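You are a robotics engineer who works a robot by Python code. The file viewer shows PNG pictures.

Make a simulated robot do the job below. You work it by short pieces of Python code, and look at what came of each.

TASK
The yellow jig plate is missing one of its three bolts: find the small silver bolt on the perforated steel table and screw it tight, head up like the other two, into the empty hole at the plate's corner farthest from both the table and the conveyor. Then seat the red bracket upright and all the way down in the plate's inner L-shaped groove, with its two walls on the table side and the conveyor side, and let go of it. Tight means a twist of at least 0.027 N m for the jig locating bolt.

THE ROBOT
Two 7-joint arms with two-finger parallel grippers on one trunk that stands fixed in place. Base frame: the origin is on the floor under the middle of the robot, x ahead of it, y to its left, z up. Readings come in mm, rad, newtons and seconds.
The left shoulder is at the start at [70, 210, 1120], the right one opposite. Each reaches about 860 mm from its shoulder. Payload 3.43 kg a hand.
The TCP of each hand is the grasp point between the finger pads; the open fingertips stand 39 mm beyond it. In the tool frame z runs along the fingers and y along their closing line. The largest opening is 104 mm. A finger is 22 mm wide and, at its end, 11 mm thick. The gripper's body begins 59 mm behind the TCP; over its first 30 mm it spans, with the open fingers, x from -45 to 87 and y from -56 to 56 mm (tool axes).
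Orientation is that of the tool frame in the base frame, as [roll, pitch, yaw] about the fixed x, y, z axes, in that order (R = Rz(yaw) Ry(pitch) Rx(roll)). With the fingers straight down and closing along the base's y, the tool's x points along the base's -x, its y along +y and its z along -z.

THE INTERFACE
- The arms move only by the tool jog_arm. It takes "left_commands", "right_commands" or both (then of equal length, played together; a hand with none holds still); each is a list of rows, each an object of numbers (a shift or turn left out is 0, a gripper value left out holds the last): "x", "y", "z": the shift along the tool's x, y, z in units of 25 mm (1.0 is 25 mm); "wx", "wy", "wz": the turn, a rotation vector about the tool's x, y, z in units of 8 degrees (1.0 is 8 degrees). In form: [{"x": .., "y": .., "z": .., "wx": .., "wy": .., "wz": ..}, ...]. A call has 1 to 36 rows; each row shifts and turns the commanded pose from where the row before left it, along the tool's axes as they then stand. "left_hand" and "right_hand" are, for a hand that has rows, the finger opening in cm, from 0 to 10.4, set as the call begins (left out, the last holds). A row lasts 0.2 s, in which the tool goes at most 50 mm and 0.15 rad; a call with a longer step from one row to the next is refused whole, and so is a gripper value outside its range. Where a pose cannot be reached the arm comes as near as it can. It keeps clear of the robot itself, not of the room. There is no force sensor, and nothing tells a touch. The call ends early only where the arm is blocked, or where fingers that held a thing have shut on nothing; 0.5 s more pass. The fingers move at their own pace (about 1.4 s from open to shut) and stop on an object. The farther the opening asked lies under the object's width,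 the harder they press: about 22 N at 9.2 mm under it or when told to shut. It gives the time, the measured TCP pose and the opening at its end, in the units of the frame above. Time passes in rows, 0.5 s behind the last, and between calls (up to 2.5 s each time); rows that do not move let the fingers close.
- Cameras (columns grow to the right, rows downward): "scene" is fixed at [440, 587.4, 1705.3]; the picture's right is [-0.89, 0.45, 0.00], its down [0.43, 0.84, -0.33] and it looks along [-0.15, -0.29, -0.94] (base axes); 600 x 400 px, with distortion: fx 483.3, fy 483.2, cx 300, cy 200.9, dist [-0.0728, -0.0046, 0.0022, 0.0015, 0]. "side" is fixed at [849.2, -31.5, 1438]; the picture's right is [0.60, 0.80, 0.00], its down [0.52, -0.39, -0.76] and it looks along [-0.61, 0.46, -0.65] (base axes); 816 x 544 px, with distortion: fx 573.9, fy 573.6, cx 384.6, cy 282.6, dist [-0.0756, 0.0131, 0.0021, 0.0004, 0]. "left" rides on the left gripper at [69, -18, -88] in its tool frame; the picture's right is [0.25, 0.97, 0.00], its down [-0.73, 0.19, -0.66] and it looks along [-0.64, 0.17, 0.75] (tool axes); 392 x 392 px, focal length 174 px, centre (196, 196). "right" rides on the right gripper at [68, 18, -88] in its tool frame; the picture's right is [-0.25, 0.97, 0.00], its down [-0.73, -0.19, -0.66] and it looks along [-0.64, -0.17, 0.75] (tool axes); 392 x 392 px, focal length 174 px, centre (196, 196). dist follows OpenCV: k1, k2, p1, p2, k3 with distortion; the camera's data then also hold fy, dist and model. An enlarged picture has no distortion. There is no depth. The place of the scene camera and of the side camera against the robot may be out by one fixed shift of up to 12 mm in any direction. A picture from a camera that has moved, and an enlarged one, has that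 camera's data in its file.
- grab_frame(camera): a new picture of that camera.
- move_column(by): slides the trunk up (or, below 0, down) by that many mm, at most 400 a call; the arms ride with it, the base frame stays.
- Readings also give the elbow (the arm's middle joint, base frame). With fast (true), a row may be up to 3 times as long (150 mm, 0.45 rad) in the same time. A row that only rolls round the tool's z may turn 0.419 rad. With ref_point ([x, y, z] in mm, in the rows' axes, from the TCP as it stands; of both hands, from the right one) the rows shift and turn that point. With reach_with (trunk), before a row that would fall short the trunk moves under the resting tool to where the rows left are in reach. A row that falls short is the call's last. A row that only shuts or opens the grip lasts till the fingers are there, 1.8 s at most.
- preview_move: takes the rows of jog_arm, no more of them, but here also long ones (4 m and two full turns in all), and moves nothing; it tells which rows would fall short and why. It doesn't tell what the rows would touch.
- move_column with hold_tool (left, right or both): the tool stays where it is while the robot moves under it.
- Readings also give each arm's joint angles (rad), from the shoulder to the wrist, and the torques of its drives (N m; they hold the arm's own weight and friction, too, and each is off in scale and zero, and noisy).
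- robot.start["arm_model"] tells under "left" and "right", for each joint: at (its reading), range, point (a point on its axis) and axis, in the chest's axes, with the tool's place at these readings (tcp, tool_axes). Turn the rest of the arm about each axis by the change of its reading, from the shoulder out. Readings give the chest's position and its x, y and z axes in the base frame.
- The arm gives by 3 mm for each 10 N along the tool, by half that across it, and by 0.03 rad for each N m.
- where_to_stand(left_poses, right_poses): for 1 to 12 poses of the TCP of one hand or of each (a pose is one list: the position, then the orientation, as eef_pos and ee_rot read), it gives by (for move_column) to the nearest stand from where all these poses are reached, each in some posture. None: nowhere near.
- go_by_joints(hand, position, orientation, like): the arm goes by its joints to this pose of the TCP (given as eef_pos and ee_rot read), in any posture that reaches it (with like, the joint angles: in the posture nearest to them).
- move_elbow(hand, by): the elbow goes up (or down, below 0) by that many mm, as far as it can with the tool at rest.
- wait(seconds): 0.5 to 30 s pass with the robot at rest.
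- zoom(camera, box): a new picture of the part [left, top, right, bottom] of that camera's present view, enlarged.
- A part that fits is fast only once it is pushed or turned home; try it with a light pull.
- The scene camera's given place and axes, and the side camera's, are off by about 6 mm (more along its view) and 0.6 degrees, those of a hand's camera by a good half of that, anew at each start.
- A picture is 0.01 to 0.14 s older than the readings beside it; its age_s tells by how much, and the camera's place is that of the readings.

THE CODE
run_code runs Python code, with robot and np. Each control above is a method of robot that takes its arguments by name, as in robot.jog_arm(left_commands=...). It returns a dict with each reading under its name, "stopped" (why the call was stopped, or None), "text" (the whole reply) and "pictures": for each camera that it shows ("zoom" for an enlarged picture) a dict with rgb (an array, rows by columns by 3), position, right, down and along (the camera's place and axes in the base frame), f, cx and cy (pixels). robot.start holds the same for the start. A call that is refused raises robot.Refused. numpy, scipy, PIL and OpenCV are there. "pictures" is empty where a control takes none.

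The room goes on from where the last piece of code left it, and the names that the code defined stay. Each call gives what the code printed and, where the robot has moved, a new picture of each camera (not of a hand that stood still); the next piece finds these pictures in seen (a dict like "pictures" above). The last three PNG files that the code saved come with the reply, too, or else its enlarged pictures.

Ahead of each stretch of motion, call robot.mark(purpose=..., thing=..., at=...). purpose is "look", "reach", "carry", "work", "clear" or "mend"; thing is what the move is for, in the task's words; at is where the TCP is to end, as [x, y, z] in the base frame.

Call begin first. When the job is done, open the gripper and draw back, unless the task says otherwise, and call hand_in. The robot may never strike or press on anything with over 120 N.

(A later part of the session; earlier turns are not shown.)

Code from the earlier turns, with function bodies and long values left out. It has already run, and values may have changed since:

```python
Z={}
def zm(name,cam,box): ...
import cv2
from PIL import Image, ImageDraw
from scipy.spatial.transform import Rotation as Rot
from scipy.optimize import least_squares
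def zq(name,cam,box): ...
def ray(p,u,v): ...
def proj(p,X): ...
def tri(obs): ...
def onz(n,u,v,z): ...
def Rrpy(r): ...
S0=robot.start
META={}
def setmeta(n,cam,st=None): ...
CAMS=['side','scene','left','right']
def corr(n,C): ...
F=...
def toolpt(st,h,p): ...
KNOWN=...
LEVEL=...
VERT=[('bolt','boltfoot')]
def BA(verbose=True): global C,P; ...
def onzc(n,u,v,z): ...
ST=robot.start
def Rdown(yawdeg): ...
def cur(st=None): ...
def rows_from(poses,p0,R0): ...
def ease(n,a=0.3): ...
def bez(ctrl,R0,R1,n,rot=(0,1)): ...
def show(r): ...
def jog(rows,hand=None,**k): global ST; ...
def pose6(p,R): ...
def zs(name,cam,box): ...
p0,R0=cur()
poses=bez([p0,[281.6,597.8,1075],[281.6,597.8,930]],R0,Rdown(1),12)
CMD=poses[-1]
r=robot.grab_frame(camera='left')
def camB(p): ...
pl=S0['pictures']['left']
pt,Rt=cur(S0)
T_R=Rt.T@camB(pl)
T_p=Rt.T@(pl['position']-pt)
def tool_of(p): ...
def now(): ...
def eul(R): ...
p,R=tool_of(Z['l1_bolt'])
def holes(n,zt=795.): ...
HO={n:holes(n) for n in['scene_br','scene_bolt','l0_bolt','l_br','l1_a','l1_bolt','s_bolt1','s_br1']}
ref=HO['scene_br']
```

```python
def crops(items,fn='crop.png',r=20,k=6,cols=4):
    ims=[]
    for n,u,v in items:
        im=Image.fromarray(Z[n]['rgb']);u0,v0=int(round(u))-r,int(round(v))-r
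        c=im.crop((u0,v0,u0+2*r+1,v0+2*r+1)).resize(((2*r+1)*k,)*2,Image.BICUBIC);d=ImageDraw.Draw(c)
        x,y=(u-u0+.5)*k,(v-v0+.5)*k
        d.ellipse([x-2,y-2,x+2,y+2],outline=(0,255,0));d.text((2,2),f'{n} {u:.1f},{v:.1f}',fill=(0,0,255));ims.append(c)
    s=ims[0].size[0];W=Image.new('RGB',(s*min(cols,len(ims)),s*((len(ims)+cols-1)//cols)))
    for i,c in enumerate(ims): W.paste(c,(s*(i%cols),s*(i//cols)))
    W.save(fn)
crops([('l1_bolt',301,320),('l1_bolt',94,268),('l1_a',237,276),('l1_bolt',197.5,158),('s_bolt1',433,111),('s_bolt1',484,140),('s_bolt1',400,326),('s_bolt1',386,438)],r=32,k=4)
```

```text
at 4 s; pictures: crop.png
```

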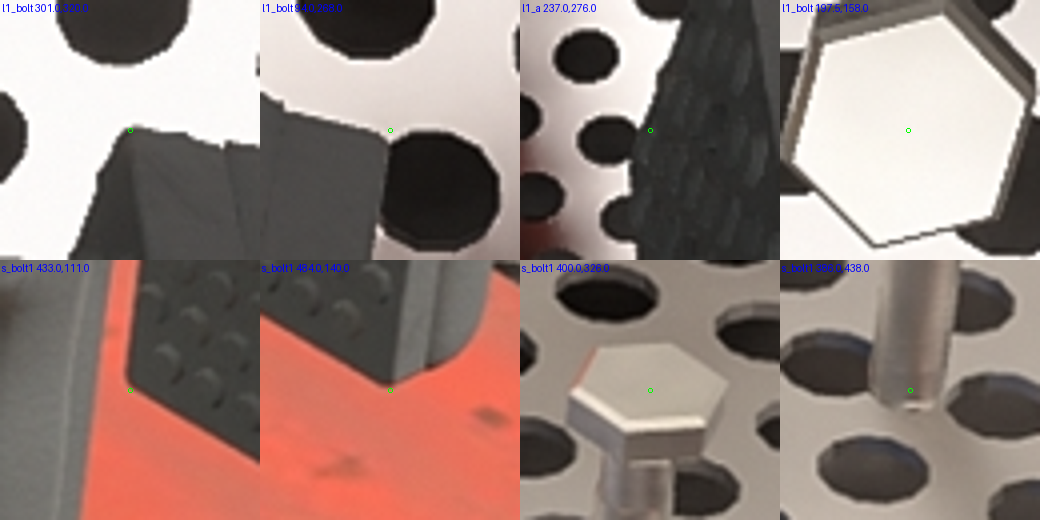

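```python
STOP={}  # picture -> stop id for left camera
for n in Z:
    if META[n][0]=='left': STOP[n]=1 if n.startswith('l1') else 0
def corr(n,C):
    p=dict(Z[n]); c=C[META[n][0]].copy()
    if n in STOP and ('L',STOP[n]) in C: c=c+C[('L',STOP[n])]
    B=camB(p)
    p['position']=np.array(p['position'])+B@c[:3]
    p['right'],p['down'],p['along']=(B@Rot.from_rotvec(np.radians(c[3:6])).as_matrix()).T
    return p
# grid
h=ref[:,:2];D=(h[:,None]-h[None]).reshape(-1,2);d=np.linalg.norm(D,axis=1);Dn=D[(d>8)&(d<18)]
pitch=np.linalg.norm(Dn,axis=1).mean();ang=np.angle(np.exp(6j*np.arctan2(Dn[:,1],Dn[:,0])).mean())/6;print(pitch,np.degrees(ang),np.linalg.norm(Dn,axis=1).std())
o=h[np.linalg.norm(h-[281,598],axis=1).argmin()]
G=np.r_[o,795,pitch*np.cos(ang),pitch*np.sin(ang),pitch*np.cos(ang+np.pi/3),pitch*np.sin(ang+np.pi/3)]
GO={}
def addgrid(n,w=1.0,mx=40):
    h=holes(n,G[2])
    if not len(h): print('no holes',n);return
    ij=(h[:,:2]-G[:2])@np.linalg.inv(G[3:].reshape(2,2));I=np.round(ij);ok=np.abs(ij-I).max(1)<0.3
    idx=np.where(ok)[0];idx=idx[np.linspace(0,len(idx)-1,min(mx,len(idx))).astype(int)]
    GO[n]=(I[idx],h[idx,3:5],w)
for n in['scene_br','l0_bolt','l_br','l1_a','l1_bolt']: addgrid(n,0.7)
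for n in['s_bolt1','s_br1']: addgrid(n,0.15)
F['bolt']=[('scene_bolt',382.2,209.3),('l_br',258,61),('s_bolt1',399.7,324.5),('l1_bolt',198,157.7)]
F['boltfoot']=[('scene_bolt',342,227),('l_br',222,46),('s_bolt1',385.7,437)]
F['ft1']=[('s_bolt1',431.7,110),('l1_bolt',300,318.5)]
def BA(verbose=True,only=None):
    global C,P,G
    names=list(F);keys=CAMS+[('L',s) for s in sorted(set(STOP.values()))];nc=6*len(keys)
    x0=np.concatenate([C.get(k,np.zeros(6)) for k in keys]+[G]+[P[k] if k in P else tri([(corr(n,C),u,v) for n,u,v in F[k]])[0] for k in names])
    def unpack(x): return {c:x[6*i:6*i+6] for i,c in enumerate(keys)},{k:x[nc+7+3*i:nc+10+3*i] for i,k in enumerate(names)},x[nc:nc+7]
    def gres(n,p,G):
        I,uv,w=GO[n];return proj(p,np.c_[G[:2]+I@G[3:].reshape(2,2),np.full(len(I),G[2])])-uv
    def res(x):
        C,P,G=unpack(x);r=[];cache={}
        def cp(n):
            if n not in cache: cache[n]=corr(n,C)
            return cache[n]
        for k in names:
            for n,u,v in F[k]: r+=list((proj(cp(n),P[k])-[u,v])/0.8)
        for n in GO: r+=list(gres(n,cp(n),G).ravel()*GO[n][2])
        for n,u,v,X,s in KNOWN:
            p=cp(n); r+=list((proj(p,X)-[u,v])*((X-p['position'])@p['along'])/p['f']/s)
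        for c in keys:
            sp,sr=(7,0.45) if c in('side','scene') else (2,0.25) if c in('left','right') else (0.9,0.08)
            r+=list(C[c][:3]/sp)+list(C[c][3:]/sr)
        for L in LEVEL:
            z=np.array([P[k][2] for k in L]); r+=list((z-z.mean())/0.2)
        for a,b in VERT: r+=list((P[a]-P[b])[:2]/0.3)
        return np.array(r)
    s=least_squares(res,x0,loss='soft_l1',x_scale='jac',max_nfev=40); C,P,G=unpack(s.x)
    if verbose:
        for c in keys: print(c,C[c])
        print('G',G,{n:np.round(gres(n,corr(n,C),G).std(),2) for n in GO})
        for k in (only or names): print(k,P[k],[np.round(proj(corr(n,C),P[k])-[u,v],1).tolist() for n,u,v in F[k]])
BA(only=['hole','b2','g1','bolt','boltfoot','ft1'])
zt=P['ft1'][2]
a=onzc('s_bolt1',484,140,zt);b=onzc('l1_bolt',94.5,269.5,zt);print(a,b,'tip centre',(a+b)/2)
```

```text
13.829595414581258 29.84619081980681 0.03317032816476704
side [-1.77  5.05  8.3  -0.02  0.01 -0.07]
scene [ 1.33 -0.09  5.46 -0.12 -0.64  0.21]
left [ 1.05 -0.91 -0.63  0.17  0.05  0.07]
right [-0.56  3.17 -0.23 -0.04  0.06  0.04]
('L', 0) [ 0.64 -0.05 -0.19 -0.02  0.01  0.01]
('L', 1) [-0.36 -0.11  0.06  0.04 -0.01 -0.01]
G [287.18 589.59 794.38  11.99   6.87   0.04  13.81] {'scene_br': np.float64(0.14), 'l0_bolt': np.float64(0.15), 'l_br': np.float64(0.13), 'l1_a': np.float64(0.11), 'l1_bolt': np.float64(0.11), 's_bolt1': np.float64(0.39), 's_br1': np.float64(0.55)}
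hole [384.4  288.71 799.65] [[0.2, 0.4], [0.4, -0.3], [0.1, -0.1]]
b2 [514.62 288.02 818.24] [[-0.2, -0.1], [-0.1, -0.1], [0.5, 0.4]]
g1 [410.05 380.61 805.37] [[-0.4, 0.5], [0.1, 0.2], [1.0, -0.0]]
bolt [281.29 598.57 838.3 ] [[0.3, -0.1], [0.8, -0.2], [0.0, 0.5], [-0.2, 0.2]]
boltfoot [281.11 598.65 795.26] [[-0.5, 0.7], [-1.0, -0.7], [-0.8, -0.9]]
ft1 [272.73 609.59 906.8 ] [[-0.3, 0.1], [0.1, 0.1]]
[293.79 610.39 906.8 ] [273.05 582.14 906.8 ] tip centre [283.42 596.27 906.8 ]
at 4 s; pictures: none, as the robot has not moved
```

```python
def toolray(n,u,v):
    p=Z[n];c=C['left'];B=T_R@Rot.from_rotvec(np.radians(c[3:])).as_matrix();o=T_p+T_R@c[:3]
    d=B@np.array([(u-p['cx'])/p['f'],(v-p['cy'])/p['f'],1]);return o,d/np.linalg.norm(d)
def toolproj(n,X):
    p=Z[n];c=C['left'];B=T_R@Rot.from_rotvec(np.radians(c[3:])).as_matrix();o=T_p+T_R@c[:3]
    d=(np.array(X)-o)@B;return np.stack([p['cx']+p['f']*d[...,0]/d[...,2],p['cy']+p['f']*d[...,1]/d[...,2]],-1)
def toolpose(n):
    p=corr(n,C);c=C['left'];B=T_R@Rot.from_rotvec(np.radians(c[3:])).as_matrix();o=T_p+T_R@c[:3]
    R=camB(p)@B.T;return p['position']-R@o,R
pt,Rt=toolpose('l1_bolt');print(pt,eul(Rt))
for X in(P['ft1'],a,b): print(Rt.T@(X-pt))
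crops([('l0_f2',*toolproj('l0_f2',[10,50,39])),('l0_f1',*toolproj('l0_f1',[10,-54,39]))],r=60,k=4)
```

```text
[283.08 598.62 931.31] [ 0.09 -0.12  0.9 ]
[10.22 11.09 24.51]
[-10.85  11.56  24.55]
[ 10.33 -16.36  24.47]
at 4 s; pictures: crop.png
```

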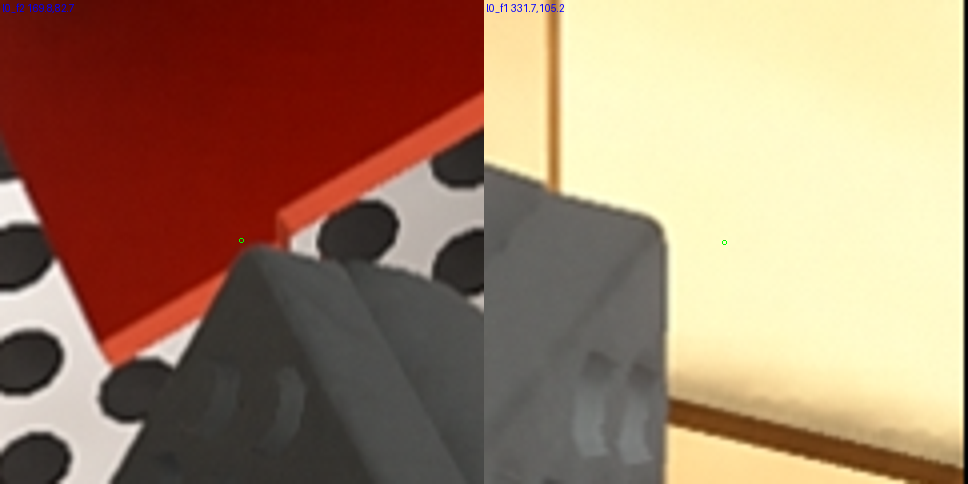

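```python
def rel(d,n,dyaw=0,hand=None,via=None,dR=None,pad=0):
    global CMD
    p0,R0=CMD;R1=Rot.from_euler('z',dyaw,degrees=True).as_matrix()@R0
    if dR is not None: R1=dR@R1
    ctrl=[p0]+([p0+np.array(v,float) for v in via] if via else [])+[p0+np.array(d,float)]
    poses=bez(ctrl,R0,R1,n)
    st=jog(rows_from(poses,p0,R0)+[{'x':0}]*pad,hand=hand);CMD=poses[-1];print('CMD',CMD[0],eul(CMD[1]));return st
robot.mark(purpose='reach',thing='small silver bolt',at=[281,600.5,853])
rel([-2.1,2.3,-78.5],8,via=[[-2.1,2.3,-30]],pad=1)
zs('l2_bolt','left',[160,130,230,200]);STOP['l2_bolt']=2
zs('l2_a','left',[130,70,270,210]);STOP['l2_a']=2
zs('s_bolt2','side',[415,195,545,281])
```

```text
stopped None t 5.4 pos [280.4 598.1 853.9] tilt/yaw [-0.03 -0.17  0.78] open 25.5 
 q [0.183, 1.936, -0.66, 1.801, -1.037, 0.244, 1.731] 
 tau [5.68, 19.2, 6.79, -2.21, -0.05, 0.05, -0.15] chest [2.7, 3.7, 1117.7]
CMD [279.5 600.1 851.5] [0. 0. 1.]
at 5 s; pictures: scene, left, side, 039_zoom.png, 040_zoom.png, 041_zoom.png
```

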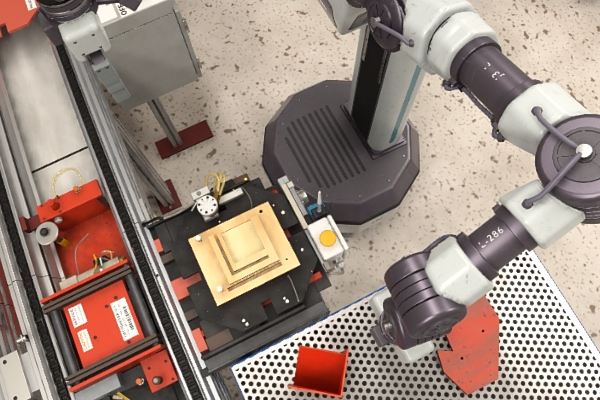

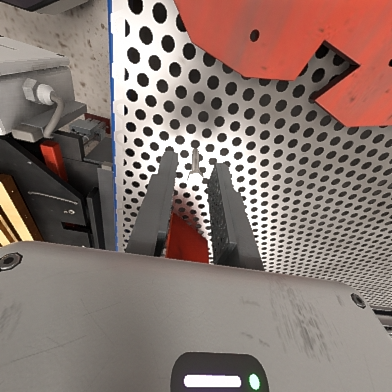

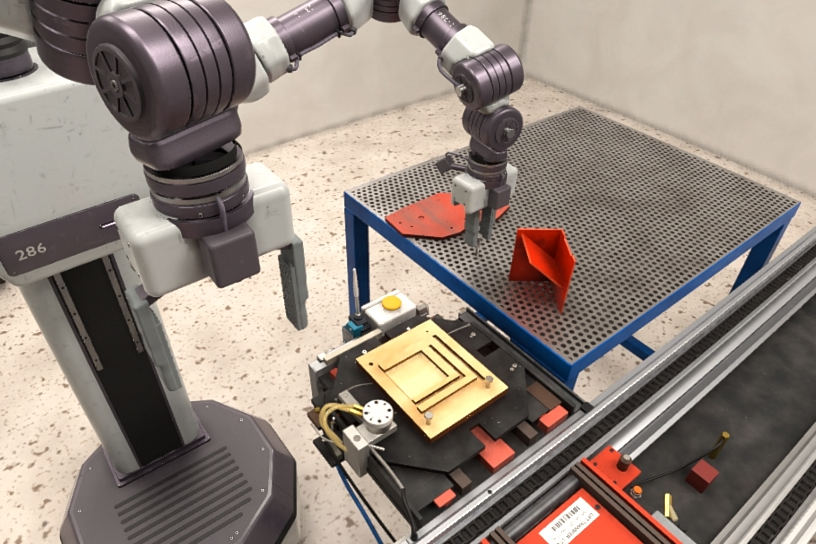

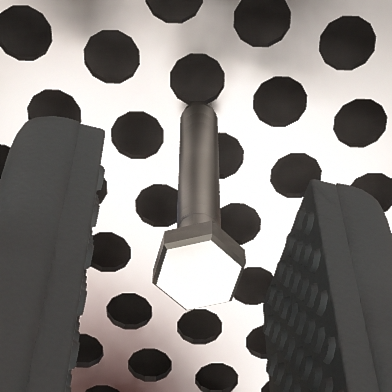

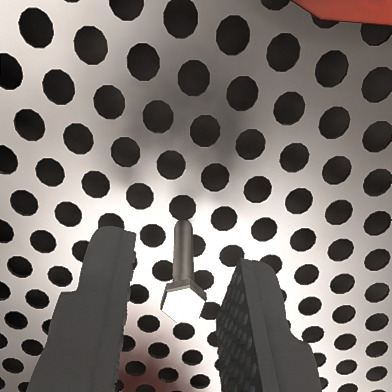

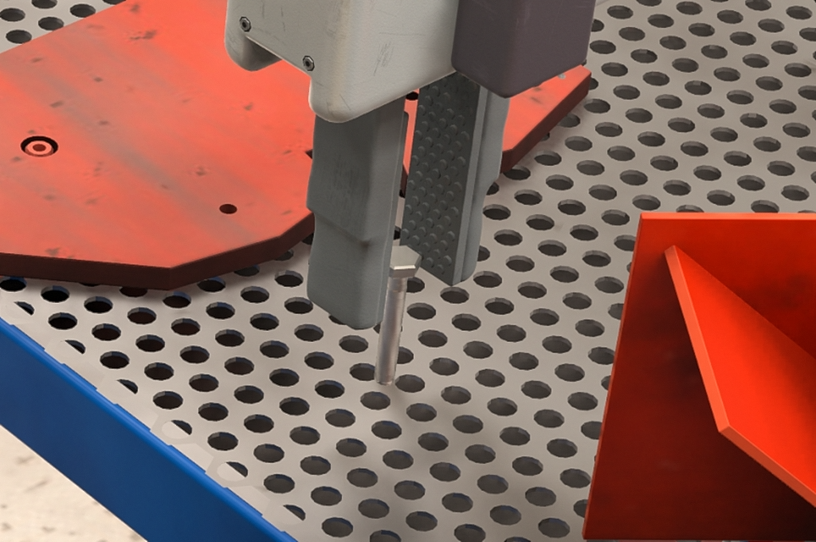

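```python
addgrid('l2_a',0.7);addgrid('l2_bolt',0.7)
F['bolt'].append(('l2_bolt',199,274.5))
BA(only=['hole','bolt','ft1'])
pt1,Rt1=toolpose('l1_bolt');zt=P['ft1'][2]
a=onzc('s_bolt1',484,140,zt);b=onzc('l1_bolt',94.5,269.5,zt)
TIPC=Rt1.T@((a+b)/2-pt1);print('tipc',TIPC)
pt,Rt=toolpose('l2_bolt');print(pt,eul(Rt));print('bolt in tool',Rt.T@(P['bolt']-pt),'tip centre',pt+Rt@TIPC)
print(proj(corr('s_bolt2',C),pt+Rt@(Rt1.T@(a-pt1))))
```

```text
side [-1.72  5.14  8.31 -0.01  0.01 -0.08]
scene [ 1.42 -0.03  5.24 -0.12 -0.63  0.19]
left [ 0.91 -0.96 -0.53  0.19  0.08  0.09]
right [-0.54  3.02 -0.28 -0.03  0.07  0.03]
('L', 0) [ 0.82 -0.09 -0.3  -0.02  0.02 -0.  ]
('L', 1) [-0.03 -0.19 -0.12  0.04  0.   -0.02]
('L', 2) [-0.46  0.09  0.32 -0.   -0.01  0.03]
G [286.86 589.86 794.18  11.99   6.88   0.04  13.82] {'scene_br': np.float64(0.14), 'l0_bolt': np.float64(0.14), 'l_br': np.float64(0.12), 'l1_a': np.float64(0.1), 'l1_bolt': np.float64(0.11), 's_bolt1': np.float64(0.37), 's_br1': np.float64(0.56), 'l2_a': np.float64(0.13), 'l2_bolt': np.float64(0.1)}
hole [384.17 288.87 799.42] [[0.3, 0.4], [0.4, -0.3], [0.1, -0.1]]
bolt [280.99 598.85 838.2 ] [[0.3, -0.0], [1.0, -0.1], [0.1, 0.4], [-0.0, 0.3], [-0.2, -0.1]]
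ft1 [272.48 609.82 906.7 ] [[-0.2, 0.1], [0.1, 0.1]]
tipc [-0.28 -2.47 24.69]
[279.86 600.09 852.26] [ 0.09 -0.04  0.97]
bolt in tool [-1.1  -1.28 14.07] tip centre [280.2  597.66 827.57]
[451.97 287.11]
at 5 s; pictures: none, as the robot has not moved
```

```python
rel([0.8,1.2,0.5],1,hand=1.8)
jog([{'x':0}],hand=0)
zs('l3_bolt','left',[160,130,230,200]);STOP['l3_bolt']=3
zs('l3_a','left',[130,70,270,210]);STOP['l3_a']=3
zs('s_bolt3','side',[415,195,545,281])
```

```text
stopped None t 6.1 pos [280.5 598.5 853.7] tilt/yaw [-0.03 -0.06  0.78] open 17.6 
 q [0.176, 1.934, -0.649, 1.792, -1.044, 0.25, 1.726] 
 tau [6.2, 18.99, 6.87, -2.1, -0.12, 0.06, -0.1] chest [2.7, 3.6, 1117.6]
CMD [280.3 601.3 852. ] [0. 0. 1.]
stopped None t 6.9 pos [280.2 599.  853.5] tilt/yaw [ 0.02 -0.06  0.95] open 12.5 
 q [0.175, 1.932, -0.649, 1.789, -1.045, 0.251, 1.724] 
 tau [5.56, 19.26, 7.23, -2.33, -0.15, 0.03, -0.08] chest [2.7, 3.6, 1117.6]
at 7 s; pictures: scene, left, side, 045_zoom.png, 046_zoom.png, 047_zoom.png
```

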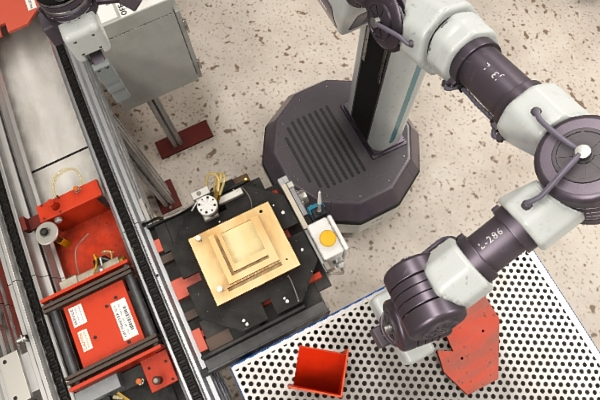

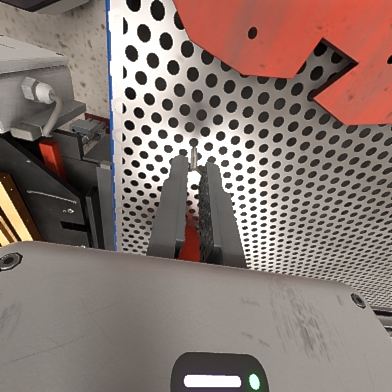

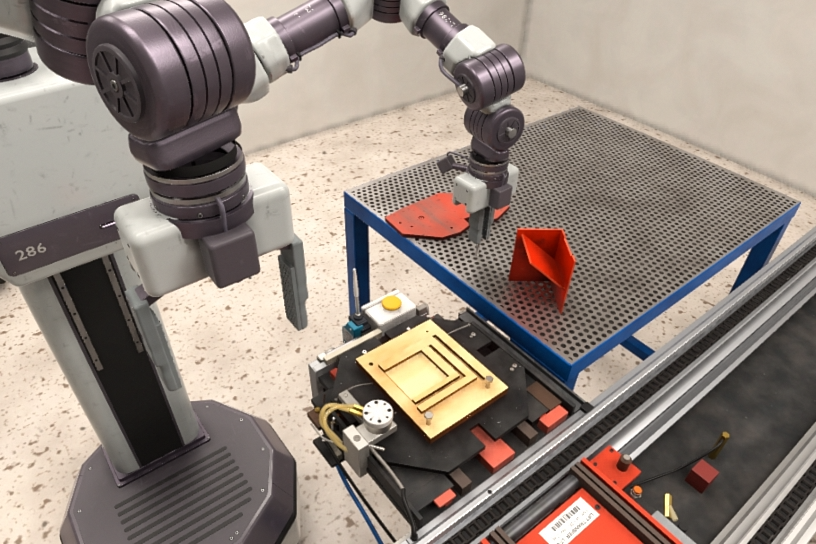

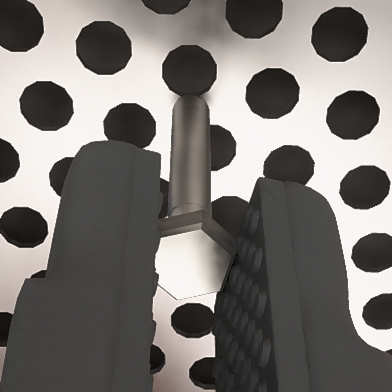

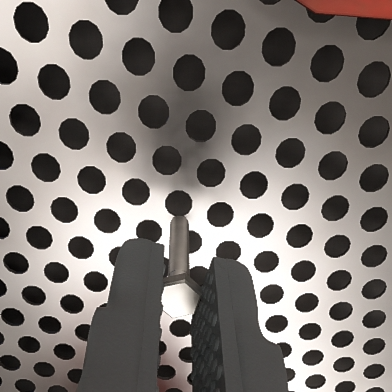

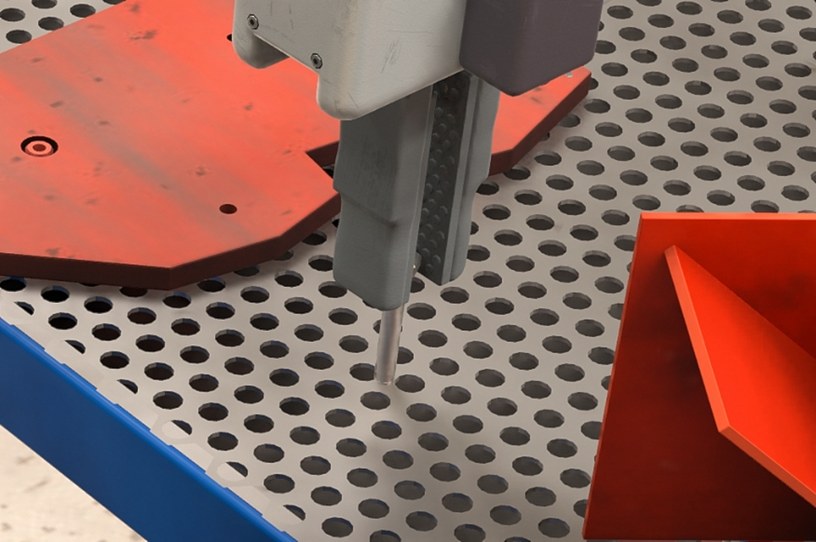

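```python
zs('s_ant','side',[295,255,445,355]);zs('c_ant','scene',[265,170,385,260])
AM=robot.start['arm_model']['left']
def fk(q):
    R=np.eye(3);t=np.zeros(3)
    for i in range(7):
        a=np.array(AM['axis'][i]);a=a/np.linalg.norm(a);p=np.array(AM['point'][i]);Ri=Rot.from_rotvec(a*(q[i]-AM['at'][i])).as_matrix()
        t=t+R@(p-Ri@p);R=R@Ri
    return t+R@np.array(AM['tcp']),R@np.array(AM['tool_axes']).T
def fkb(q,st=None):
    st=st or ST;A=np.array(st['chest axes']).T;p,R=fk(q);return np.array(st['chest position'])+A@p,A@R
print(fkb(ST['left_joint angles'])[0],ST['left_eef_pos'])
def ik(p,R,q0):
    q0=np.array(q0);rg=np.array(AM['range'])
    f=lambda q:np.r_[fkb(q)[0]-p,300*Rot.from_matrix(fkb(q)[1]@R.T).as_rotvec(),0.5*(q-q0)]
    s=least_squares(f,np.clip(q0,rg[:,0]+1e-3,rg[:,1]-1e-3),bounds=(rg[:,0],rg[:,1]));return s.x,np.linalg.norm(s.fun[:6])
q=ST['left_joint angles']
for p,R in bez([CMD[0],[384,291,880]],CMD[1],Rdown(0),8): q,e=ik(p,R,q)
print(q,e)
for yaw in(0,30,45,60,90):
    poses=bez([CMD[0],CMD[0]+[0,0,110],[384,291,990],[384,291,875]],CMD[1],Rdown(yaw),18,rot=(0.1,0.9))
    print(yaw,robot.preview_move(left_commands=rows_from(poses,*CMD)+[{'wz':42}])['text'])
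```

```text
[277.01 598.32 855.18] [280.2, 599.0, 853.5]
[-0.76  2.43  0.45  2.3  -0.82  0.14  2.87] 0.00012946257784807313
0 every row is in reach
30 left hand would fall short: row 12, 13, 14, 15, 16, 17, 18, 19 (row 12: joint 7 at its end (1 is at the shoulder); short by 10.0 mm and 0.017 rad; another posture of the arm reaches the last pose; with reach_with the robot looks for a place from which the rows are in reach)
45 left hand would fall short: row 11, 12, 13, 14, 15, 16, 17, 18, 19 (row 11: joint 7 at its end (1 is at the shoulder); short by 13.0 mm and 0.035 rad; another posture of the arm reaches the last pose; with reach_with the robot looks for a place from which the rows are in reach)
60 left hand would fall short: row 10, 11, 12, 13, 14, 15, 16, 17, 18, 19 (row 10: joint 7 at its end (1 is at the shoulder); short by 6.0 mm and 0.035 rad; another posture of the arm reaches the last pose; with reach_with the robot looks for a place from which the rows are in reach)
90 left hand would fall short: row 9, 10, 11, 12, 13, 14, 15, 16, 17, 18, 19 (row 9: joint 7 at its end (1 is at the shoulder); short by 6.0 mm and 0.035 rad; another posture of the arm reaches the last pose; with reach_with the robot looks for a place from which the rows are in reach)
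at 7 s; pictures: scene, side, 049_zoom.png, 050_zoom.png
```

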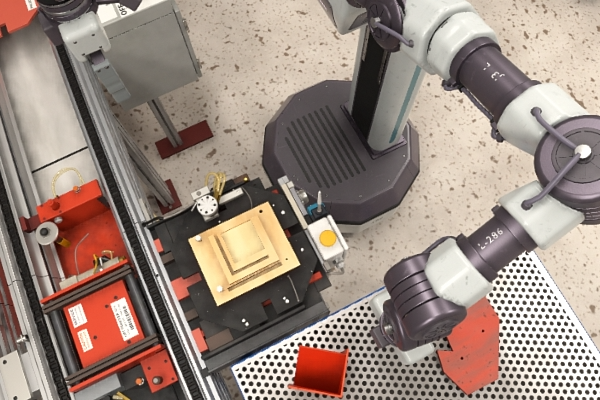

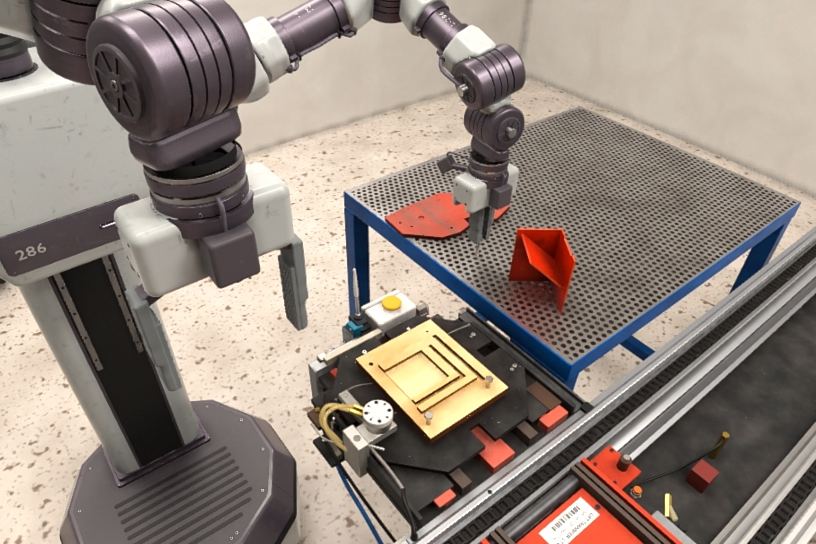

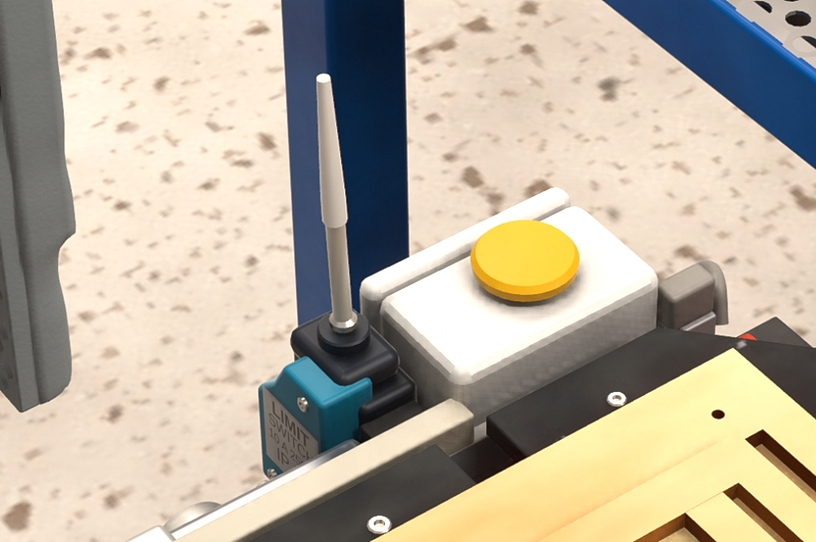

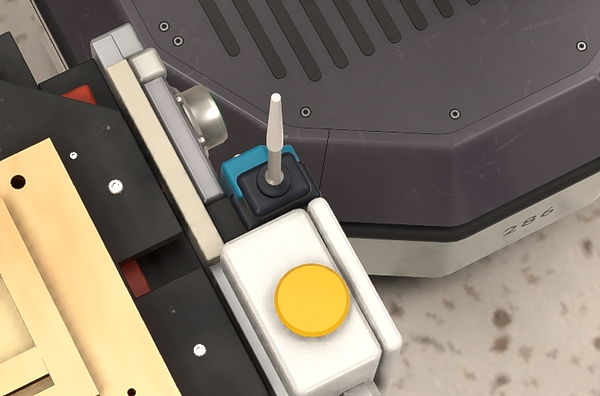

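```python
def tric(obs): return tri([(corr(n,C),u,v) for n,u,v in obs])
print(tric([('s_ant',323.5,78),('c_ant',276,97)]),tric([('s_ant',525,254),('c_ant',313,299)]))
print('valve',tric([('side_plate',219,402),('scene_plate',175,47)]))
addgrid('l3_a',0.7);addgrid('l3_bolt',0.7);BA(False)
pt,Rt=toolpose('l3_bolt');print(pt,eul(Rt));BH=Rt.T@(P['bolt']-pt);BF=Rt.T@(np.r_[P['bolt'][:2],G[2]]-pt);print(BH,BF,toolproj('l3_bolt',BH),toolproj('l3_bolt',BF),P['hole'])
zs('l3b','left',[160,130,230,200])
```

```text
(array([280.47, 333.52, 887.98]), [0.1, 0.1]) (array([292.17, 396.05, 796.86]), [0.0, 0.0])
valve (array([472.03, 236.76, 820.39]), [0.0, 0.0])
[280.26 601.53 852.91] [-0.02  0.03  0.94]
[-0.46 -2.69 14.8 ] [-0.48 -2.68 58.85] [188.69 263.9 ] [191.19 108.65] [384.07 288.86 799.35]
at 7 s; pictures: 057_zoom.png
```

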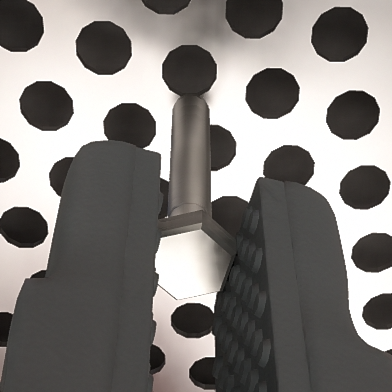

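```python
d=np.r_[(P['hole']-P['bolt'])[:2],14.0]
robot.mark(purpose='carry',thing='small silver bolt',at=[float(v) for v in CMD[0]+d])
rel(d,19,dyaw=-1,via=[[0,0,90],[0,0,60],d+[0,0,50],d+[0,0,70]],pad=1)
zs('l4_a','left',[120,40,320,240]);STOP['l4_a']=4
zs('l4_bolt','left',[160,120,230,190]);STOP['l4_bolt']=4
zs('s4','side',[320,305,450,391])
```

```text
stopped None t 11.0 pos [384.8 288.4 867.9] tilt/yaw [ 0.09 -0.23  0.09] open 12.5 
 q [-0.817, 2.403, 0.511, 2.313, -0.867, 0.089, 2.885] 
 tau [14.36, 4.91, 5.62, -1.18, -0.07, 0.06, -0.13] chest [4.3, 2.6, 1120.3]
CMD [383.61 291.32 866.  ] [-0.  0. -0.]
at 11 s; pictures: scene, left, side, 059_zoom.png, 060_zoom.png, 061_zoom.png
```

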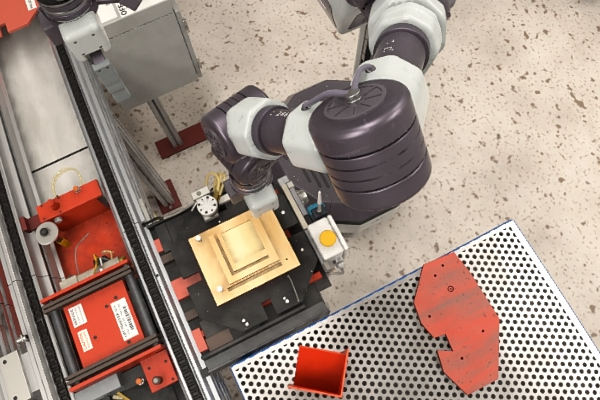

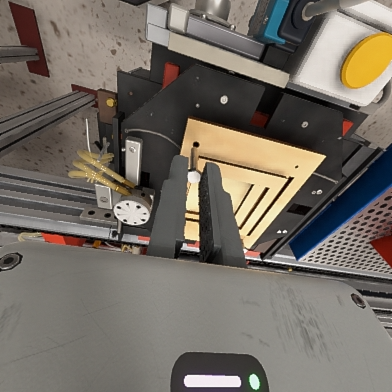

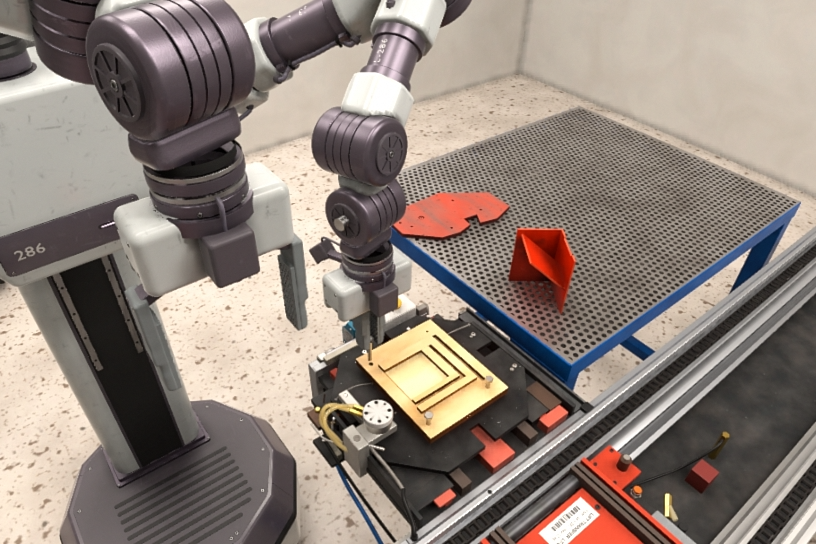

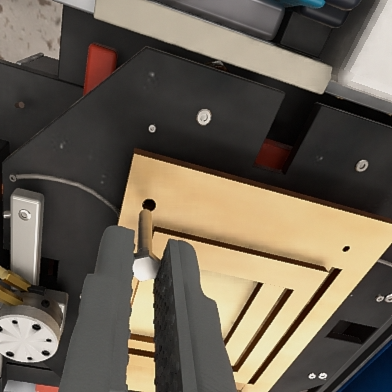

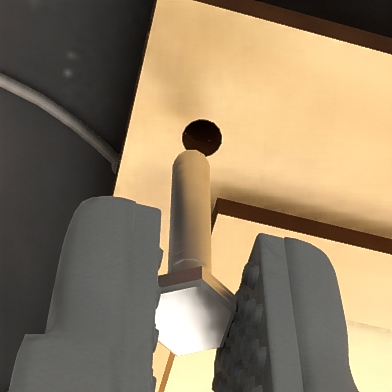

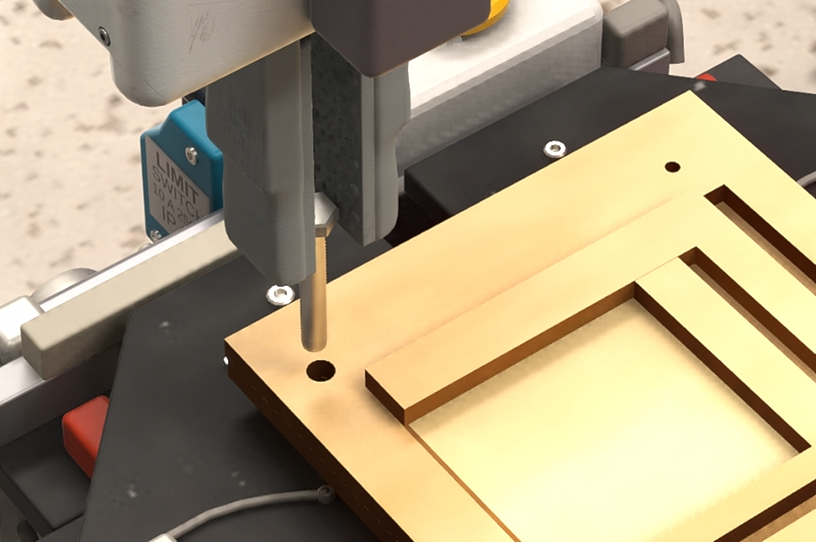

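```python
def blob(n,u,v,r=30,dark=True,fr=0.5):
    g=cv2.cvtColor(Z[n]['rgb'],cv2.COLOR_RGB2GRAY).astype(float);u0,v0=int(u)-r,int(v)-r;c=g[v0:v0+2*r+1,u0:u0+2*r+1]
    t=c.min()+fr*(np.median(c)-c.min()) if dark else np.median(c)+fr*(c.max()-np.median(c))
    m=((c<t) if dark else (c>t)).astype(np.uint8);cs,_=cv2.findContours(m,cv2.RETR_EXTERNAL,cv2.CHAIN_APPROX_NONE)
    cs=[k for k in cs if len(k)>=5];k=min(cs,key=lambda k:np.linalg.norm(k[:,0].mean(0)-r));e=cv2.fitEllipse(cv2.convexHull(k)) if len(cv2.convexHull(k))>5 else cv2.fitEllipse(k)
    print(n,np.round([e[0][0]+u0,e[0][1]+v0],1),np.round(e[1],1));return (n,e[0][0]+u0,e[0][1]+v0)
F['hole']+=[blob('l4_bolt',202,137),blob('s4',321,370,25)]
F['small']+=[blob('l4_a',346,248,8),blob('s4',672,167,15)]
F['w1']+=[blob('l4_a',362,165,12,False)]
F['cA']+=[('l4_a',134,153.5)];F['r1']+=[('l4_bolt',215.5,214)];F['g1']+=[('l4_a',293.5,290)]
F['w3']=[blob('l4_a',204,117,14,False),blob('s1',94,229,20,False),blob('c_ant',116,186,14,False)]
F['w2']+=[('l4_a',323,376)]
BA(only=['hole','small','w1','w2','w3','cA','r1','g1'])
pt,Rt=toolpose('l4_bolt');print(pt,eul(Rt),'head',pt+Rt@BH,'foot',pt+Rt@BF,'hole',P['hole'])
def circ(c,r,ax=(0,0,1),n=40):
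    ax=np.array(ax,float);ax/=np.linalg.norm(ax);e1=np.cross(ax,[0,1,0]);e1/=np.linalg.norm(e1);e2=np.cross(ax,e1);t=np.linspace(0,2*np.pi,n+1)
    return np.array(c)+r*(np.cos(t)[:,None]*e1+np.sin(t)[:,None]*e2)
def overlay(n,lines,box=None,k=3,fn=None):
    im=Image.fromarray(Z[n]['rgb']);box=box or (0,0,*im.size);im=im.crop(box);im=im.resize((im.size[0]*k,im.size[1]*k),Image.BICUBIC);d=ImageDraw.Draw(im);p=corr(n,C)
    for L in lines:
        uv=(proj(p,L)-box[:2]+.5)*k;d.line([tuple(a) for a in uv],fill=(0,255,0))
    if fn: im.save(fn)
    return im
h_,f_=pt+Rt@BH,pt+Rt@BF;ax=(h_-f_)/np.linalg.norm(h_-f_)
L=[circ(f_,3,ax),circ(h_-4*ax,3,ax),circ(P['hole'],3.3)]
overlay('l4_bolt',L,(130,100,260,360),3,'o1.png');overlay('s4',L,(260,180,380,400),4,'o2.png')
```

```text
l4_bolt [201.5 137.6] [36.9 39.3]
s4 [320.3 370.3] [21.4 28.7]
l4_a [345.8 248.3] [4.6 6.9]
s4 [672.2 166.6] [10.1 14.5]
l4_a [361.8 165.1] [ 9.3 12.4]
l4_a [203.8 116.5] [12.3 15.8]
s1 [ 97.5 239.2] [34.3 42.7]
c_ant [115.1 186. ] [13.2 13.8]
side [-1.36  5.14  8.52 -0.01 -0.02 -0.09]
scene [ 2.06 -0.27  5.37 -0.13 -0.66  0.17]
left [ 0.71 -0.83 -0.51  0.21  0.14  0.08]
right [-0.5   2.96 -0.26 -0.03  0.08  0.01]
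('L', 0) [ 0.58 -0.29 -0.27 -0.01  0.01  0.01]
('L', 1) [-0.03 -0.44 -0.3   0.06 -0.01 -0.02]
('L', 2) [-0.4  -0.22  0.13  0.01 -0.02  0.03]
('L', 3) [ 0.19  1.13  0.8  -0.01  0.   -0.  ]
('L', 4) [-0.14  0.03 -0.29 -0.02  0.02 -0.01]
G [286.59 589.78 794.1   11.99   6.89   0.03  13.82] {'scene_br': np.float64(0.13), 'l0_bolt': np.float64(0.12), 'l_br': np.float64(0.12), 'l1_a': np.float64(0.1), 'l1_bolt': np.float64(0.12), 's_bolt1': np.float64(0.41), 's_br1': np.float64(0.69), 'l2_a': np.float64(0.13), 'l2_bolt': np.float64(0.1), 'l3_a': np.float64(0.13), 'l3_bolt': np.float64(0.05)}
hole [383.99 288.91 799.43] [[0.1, 0.1], [0.6, -0.4], [0.1, -0.2], [-0.3, -0.2], [0.8, 0.2]]
small [381.31 397.38 799.33] [[-0.2, -0.1], [0.5, -0.1], [-0.1, 0.0], [-0.1, 0.7], [0.3, 0.2]]
w1 [344.79 390.09 780.59] [[0.1, 0.2], [0.3, -0.6], [0.1, -0.5], [0.0, 0.8]]
w2 [446.2  456.23 824.11] [[-100.5, 0.1], [0.1, -50.0], [56.7, -0.1]]
w3 [344.88 304.96 777.47] [[-0.9, 0.1], [-0.3, -0.2], [0.2, 2.7]]
cA [362.74 276.43 799.29] [[0.1, -0.1], [0.1, -0.7], [0.3, 0.1], [-0.2, 0.3]]
r1 [394.32 294.24 805.12] [[0.3, 0.2], [-0.7, 0.2], [-1.3, -0.6], [0.3, -0.3]]
g1 [409.69 380.79 805.17] [[-0.4, 0.5], [-0.0, 0.2], [1.0, 0.1], [0.2, -0.2]]
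[383.77 289.92 868.38] [ 0.18 -0.18  0.12] head [384.29 287.28 853.58] foot [384.44 287.43 809.53] hole [383.99 288.91 799.43]
at 11 s; pictures: o1.png, o2.png
```

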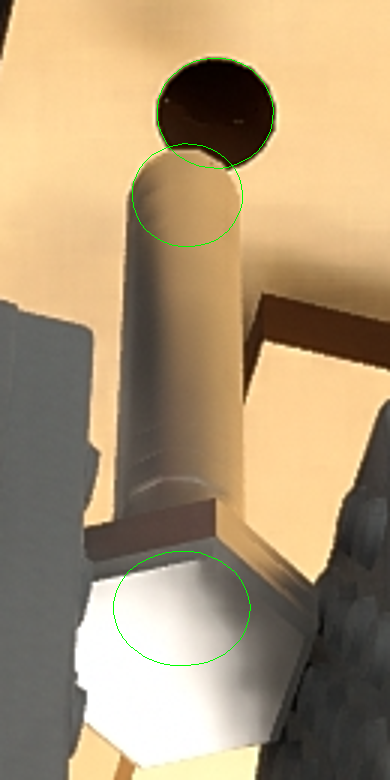

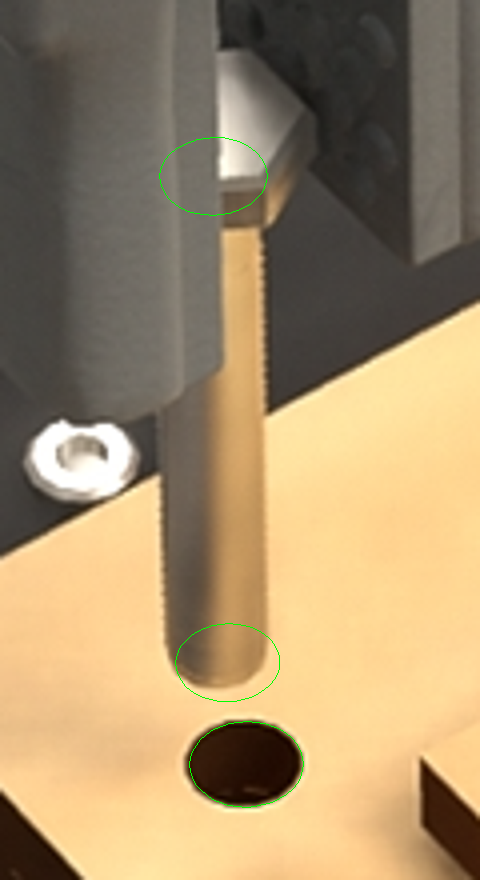

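```python
del F['w2'],F['w3']
BA(False)
from scipy.ndimage import map_coordinates,gaussian_filter1d
def edge(n,p,nrm,w=4):
    im=Z[n]['rgb'].astype(float);t=np.arange(-w,w+.01,.1);nrm=np.array(nrm,float);nrm/=np.linalg.norm(nrm);tg=np.array([-nrm[1],nrm[0]]);pr=0
    for s in(-2,-1,0,1,2):
        q=np.array(p)+t[:,None]*nrm+s*tg
        pr=pr+np.stack([map_coordinates(im[...,c],[q[:,1],q[:,0]],order=1) for c in range(3)],1)/5
    g=np.linalg.norm(gaussian_filter1d(pr,6,axis=0,order=1),axis=1);i=g.argmax();return np.array(p)+t[i]*nrm,g[i]*10
E=[]
for v in range(285,340,6): E.append(('s4',*edge('s4',[300+(v-285)*0.025,v],[1,0],3)[0]))
for v in range(240,340,8): E.append(('s4',*edge('s4',[326.5,v],[1,0],3)[0]))
for v in range(172,258,8):
    E.append(('l4_bolt',*edge('l4_bolt',[172-(v-172)*0.04,v],[1,0],2.5)[0]))
    if not 195<v<225:E.append(('l4_bolt',*edge('l4_bolt',[210+(v-172)*0.015,v],[1,0],2.5)[0]))
def fitaxis(E,z0,z1):
    def f(x):
        a=np.r_[x[:2],z0];d=np.r_[x[2:4],z1]-a;r=[]
        for n,u,v in E:
            o,w=ray(corr(n,C),u,v);m=np.cross(d,w);r.append(abs((o-a)@m)/np.linalg.norm(m)-x[4])
        return r
    s=least_squares(f,np.r_[P['hole'][:2]-[0,1],P['hole'][:2]-[0,1],3],loss='soft_l1',f_scale=0.1);print('axis',s.x,'rms',s.fun.std(),'tilt deg',np.degrees((s.x[2:4]-s.x[:2])/(z1-z0)));return s.x
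x=fitaxis(E,810,850);print(P['hole'])
pt,Rt=toolpose('l4_bolt');print(pt,eul(Rt),'head',pt+Rt@BH,'foot',pt+Rt@BF)
print(proj(corr('s4',C),P['hole']),F['hole'][-1])
```

```text
axis [383.81 287.1  384.01 287.07   3.  ] rms 0.06607580949573263 tilt deg [ 0.29 -0.04]
[384.01 288.92 799.45]
[383.8  289.93 868.3 ] [ 0.18 -0.17  0.08] head [384.31 287.29 853.49] foot [384.46 287.44 809.44]
[321.12 370.53] ('s4', 320.3062973022461, 370.32689666748047)
at 11 s; pictures: none, as the robot has not moved
```

```python
rel([0.05,1.8,-8],3,pad=1)
NS=4
def snap():
    global NS
    NS+=1;k=NS
    zs(f'l{k}_a','left',[120,40,320,240]);STOP[f'l{k}_a']=k
    zs(f'l{k}_bolt','left',[160,120,230,190]);STOP[f'l{k}_bolt']=k
    zs(f's{k}','side',[320,305,450,391]);print('stop',k)
snap()
```

```text
stopped None t 12.0 pos [383.3 292.4 859.9] tilt/yaw [ 0.09 -0.23  0.09] open 12.5 
 q [-0.841, 2.398, 0.501, 2.306, -0.859, 0.063, 2.871] 
 tau [13.69, 5.87, 5.31, -1.48, -0.06, 0.13, -0.11] chest [4.3, 2.6, 1120.3]
CMD [383.66 293.12 858.  ] [-0.  0. -0.]
stop 5
at 12 s; pictures: scene, left, side, 064_zoom.png, 065_zoom.png, 066_zoom.png
```

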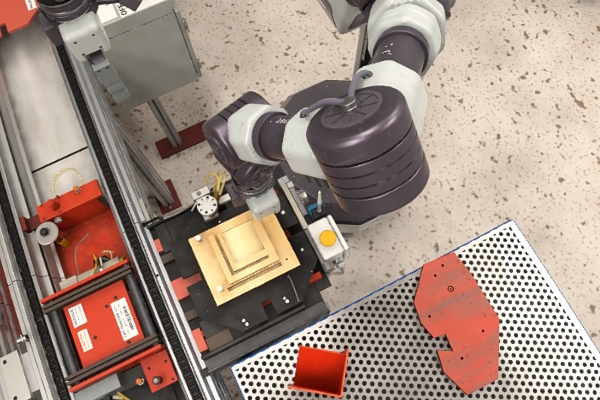

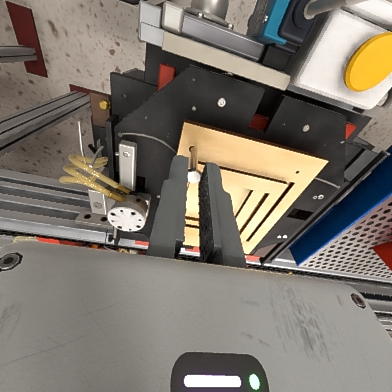

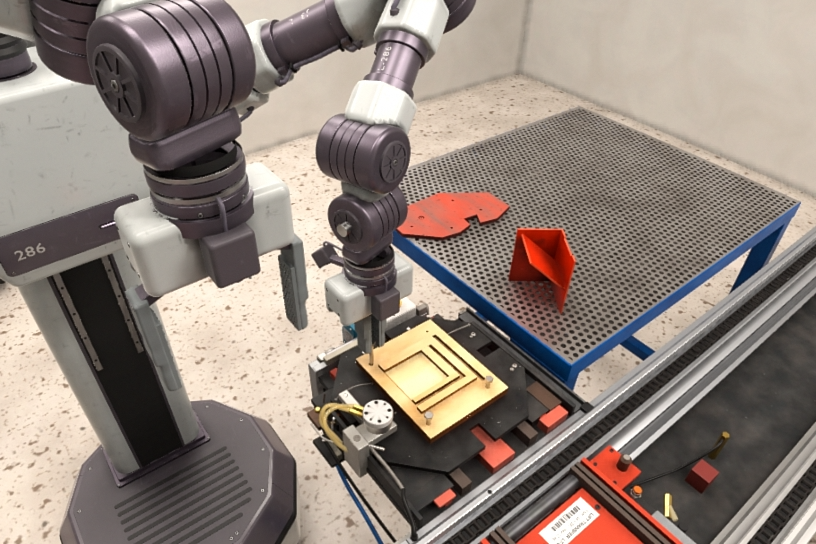

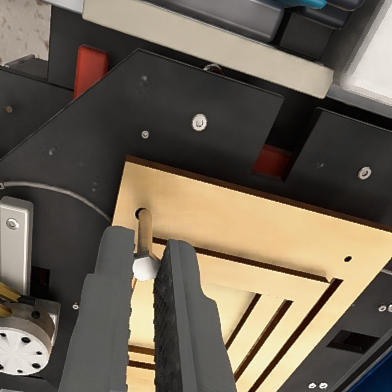

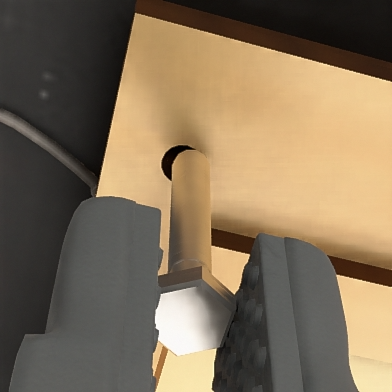

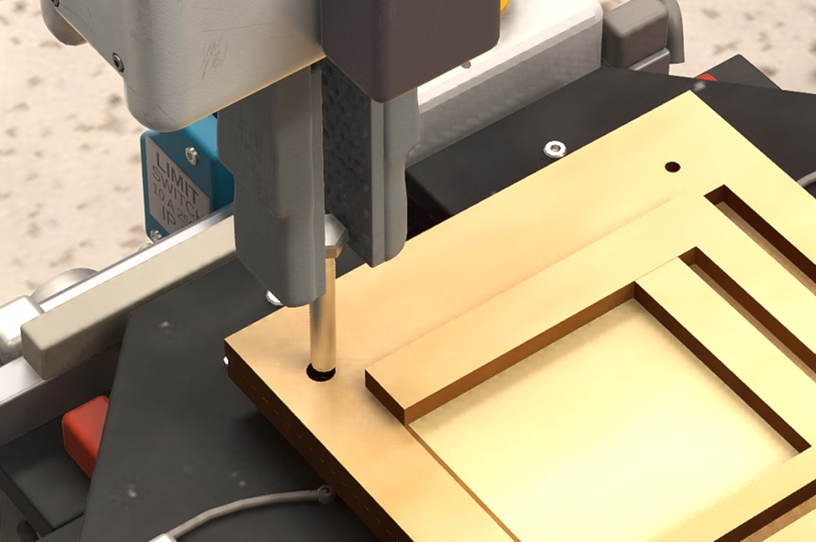

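```python
F['w3']=[blob('l4_a',204,117,14,False),blob('c_ant',116,186,14,False),blob('l5_a',199,122,14,False)]
F['w4']=[blob('l4_a',152,129,9,False),blob('c_ant',73,155,9,False),blob('l5_a',145,134,9,False)]
F['small']+=[blob('l5_a',347,259,8)];F['w1']+=[blob('l5_a',364,173,12,False)];F['cA']+=[('l5_bolt',134.5,12)];F['g1']+=[('l5_a',293,301.5)]
BA(only=['hole','small','w1','w3','w4','cA','g1'])
def shank(ns,nl,vs,us,vsr):
    E=[]
    for v in vs: E.append((ns,*edge(ns,[us[0],v],[1,0],3)[0]))
    for v in vsr: E.append((ns,*edge(ns,[us[1],v],[1,0],3)[0]))
    return E
EL=[e for e in E if e[0]=='l4_bolt']
E5=shank('s5','l5_bolt',range(310,360,5),(310.5,335.5),range(265,360,8))+[('l5_bolt',u,v) for _,u,v in EL]
fitaxis(E,810,850);x=fitaxis(E5,801,841);print(P['hole'])
for n in('l4_bolt','l5_bolt'):
    pt,Rt=toolpose(n);print(pt,eul(Rt),'foot',pt+Rt@BF)
```

```text
l4_a [203.8 116.5] [12.3 15.8]
c_ant [115.1 186. ] [13.2 13.8]
l5_a [199.2 121.8] [13.2 16.2]
l4_a [151.7 128.2] [6.4 7.3]
c_ant [ 73.  155.1] [6.1 6.4]
l5_a [144.7 134.2] [6.3 7.3]
l5_a [347.6 258.6] [4.6 7.7]
l5_a [364.6 172.6] [ 9.8 13.2]
side [-1.49  5.11  9.02 -0.   -0.01 -0.1 ]
scene [ 2.28  0.32  5.66 -0.09 -0.68  0.17]
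left [ 0.53 -0.72 -0.5   0.22  0.14  0.07]
right [-0.4   2.89 -0.24 -0.03  0.09  0.01]
('L', 0) [ 0.72 -0.27 -0.22 -0.02  0.02  0.01]
('L', 1) [-0.01 -0.41 -0.31  0.05 -0.   -0.01]
('L', 2) [-0.39 -0.15  0.08  0.   -0.02  0.03]
('L', 3) [ 0.19  1.21  0.75 -0.01  0.   -0.  ]
('L', 4) [ 0.1   0.11 -0.14 -0.01  0.    0.03]
('L', 5) [-0.42 -0.2  -0.11  0.01  0.01 -0.04]
G [286.67 589.61 794.34  11.98   6.88   0.03  13.81] {'scene_br': np.float64(0.11), 'l0_bolt': np.float64(0.12), 'l_br': np.float64(0.12), 'l1_a': np.float64(0.1), 'l1_bolt': np.float64(0.12), 's_bolt1': np.float64(0.4), 's_br1': np.float64(0.63), 'l2_a': np.float64(0.12), 'l2_bolt': np.float64(0.1), 'l3_a': np.float64(0.13), 'l3_bolt': np.float64(0.05)}
hole [384.05 288.93 799.66] [[0.1, 0.1], [0.5, -0.3], [0.2, -0.2], [-0.3, -0.2], [0.8, 0.2]]
small [381.38 397.31 799.56] [[-0.3, -0.0], [0.3, -0.1], [-0.1, 0.0], [0.1, 0.6], [0.2, 0.3], [0.2, -0.0]]
w1 [344.91 390.02 780.86] [[0.1, 0.2], [0.1, -0.5], [0.1, -0.5], [0.2, 0.7], [-0.0, -0.1]]
w3 [344.45 304.76 780.65] [[-0.1, 0.2], [0.6, 0.0], [-0.3, 0.1]]
w4 [355.22 282.75 781.13] [[-0.1, 0.2], [0.2, 0.1], [-0.1, -0.0]]
cA [362.77 276.49 799.49] [[0.1, -0.3], [0.2, -0.5], [0.5, -0.0], [-0.2, 0.1], [-0.1, 0.1]]
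g1 [409.79 380.69 805.44] [[-0.4, 0.6], [-0.4, 0.1], [0.9, 0.2], [0.3, -0.1], [0.6, -0.9]]
axis [383.86 287.1  384.07 287.07   3.  ] rms 0.0662654145862847 tilt deg [ 0.3  -0.04]
axis [383.02 290.19 383.24 290.21   2.98] rms 0.03767317050045789 tilt deg [0.32 0.03]
[384.05 288.93 799.66]
[383.87 290.16 868.31] [ 0.19 -0.17  0.08] foot [384.53 287.68 809.46]
[382.92 293.3  859.05] [ 0.13 -0.16 -0.01] foot [383.57 290.75 800.2 ]
at 12 s; pictures: none, as the robot has not moved
```

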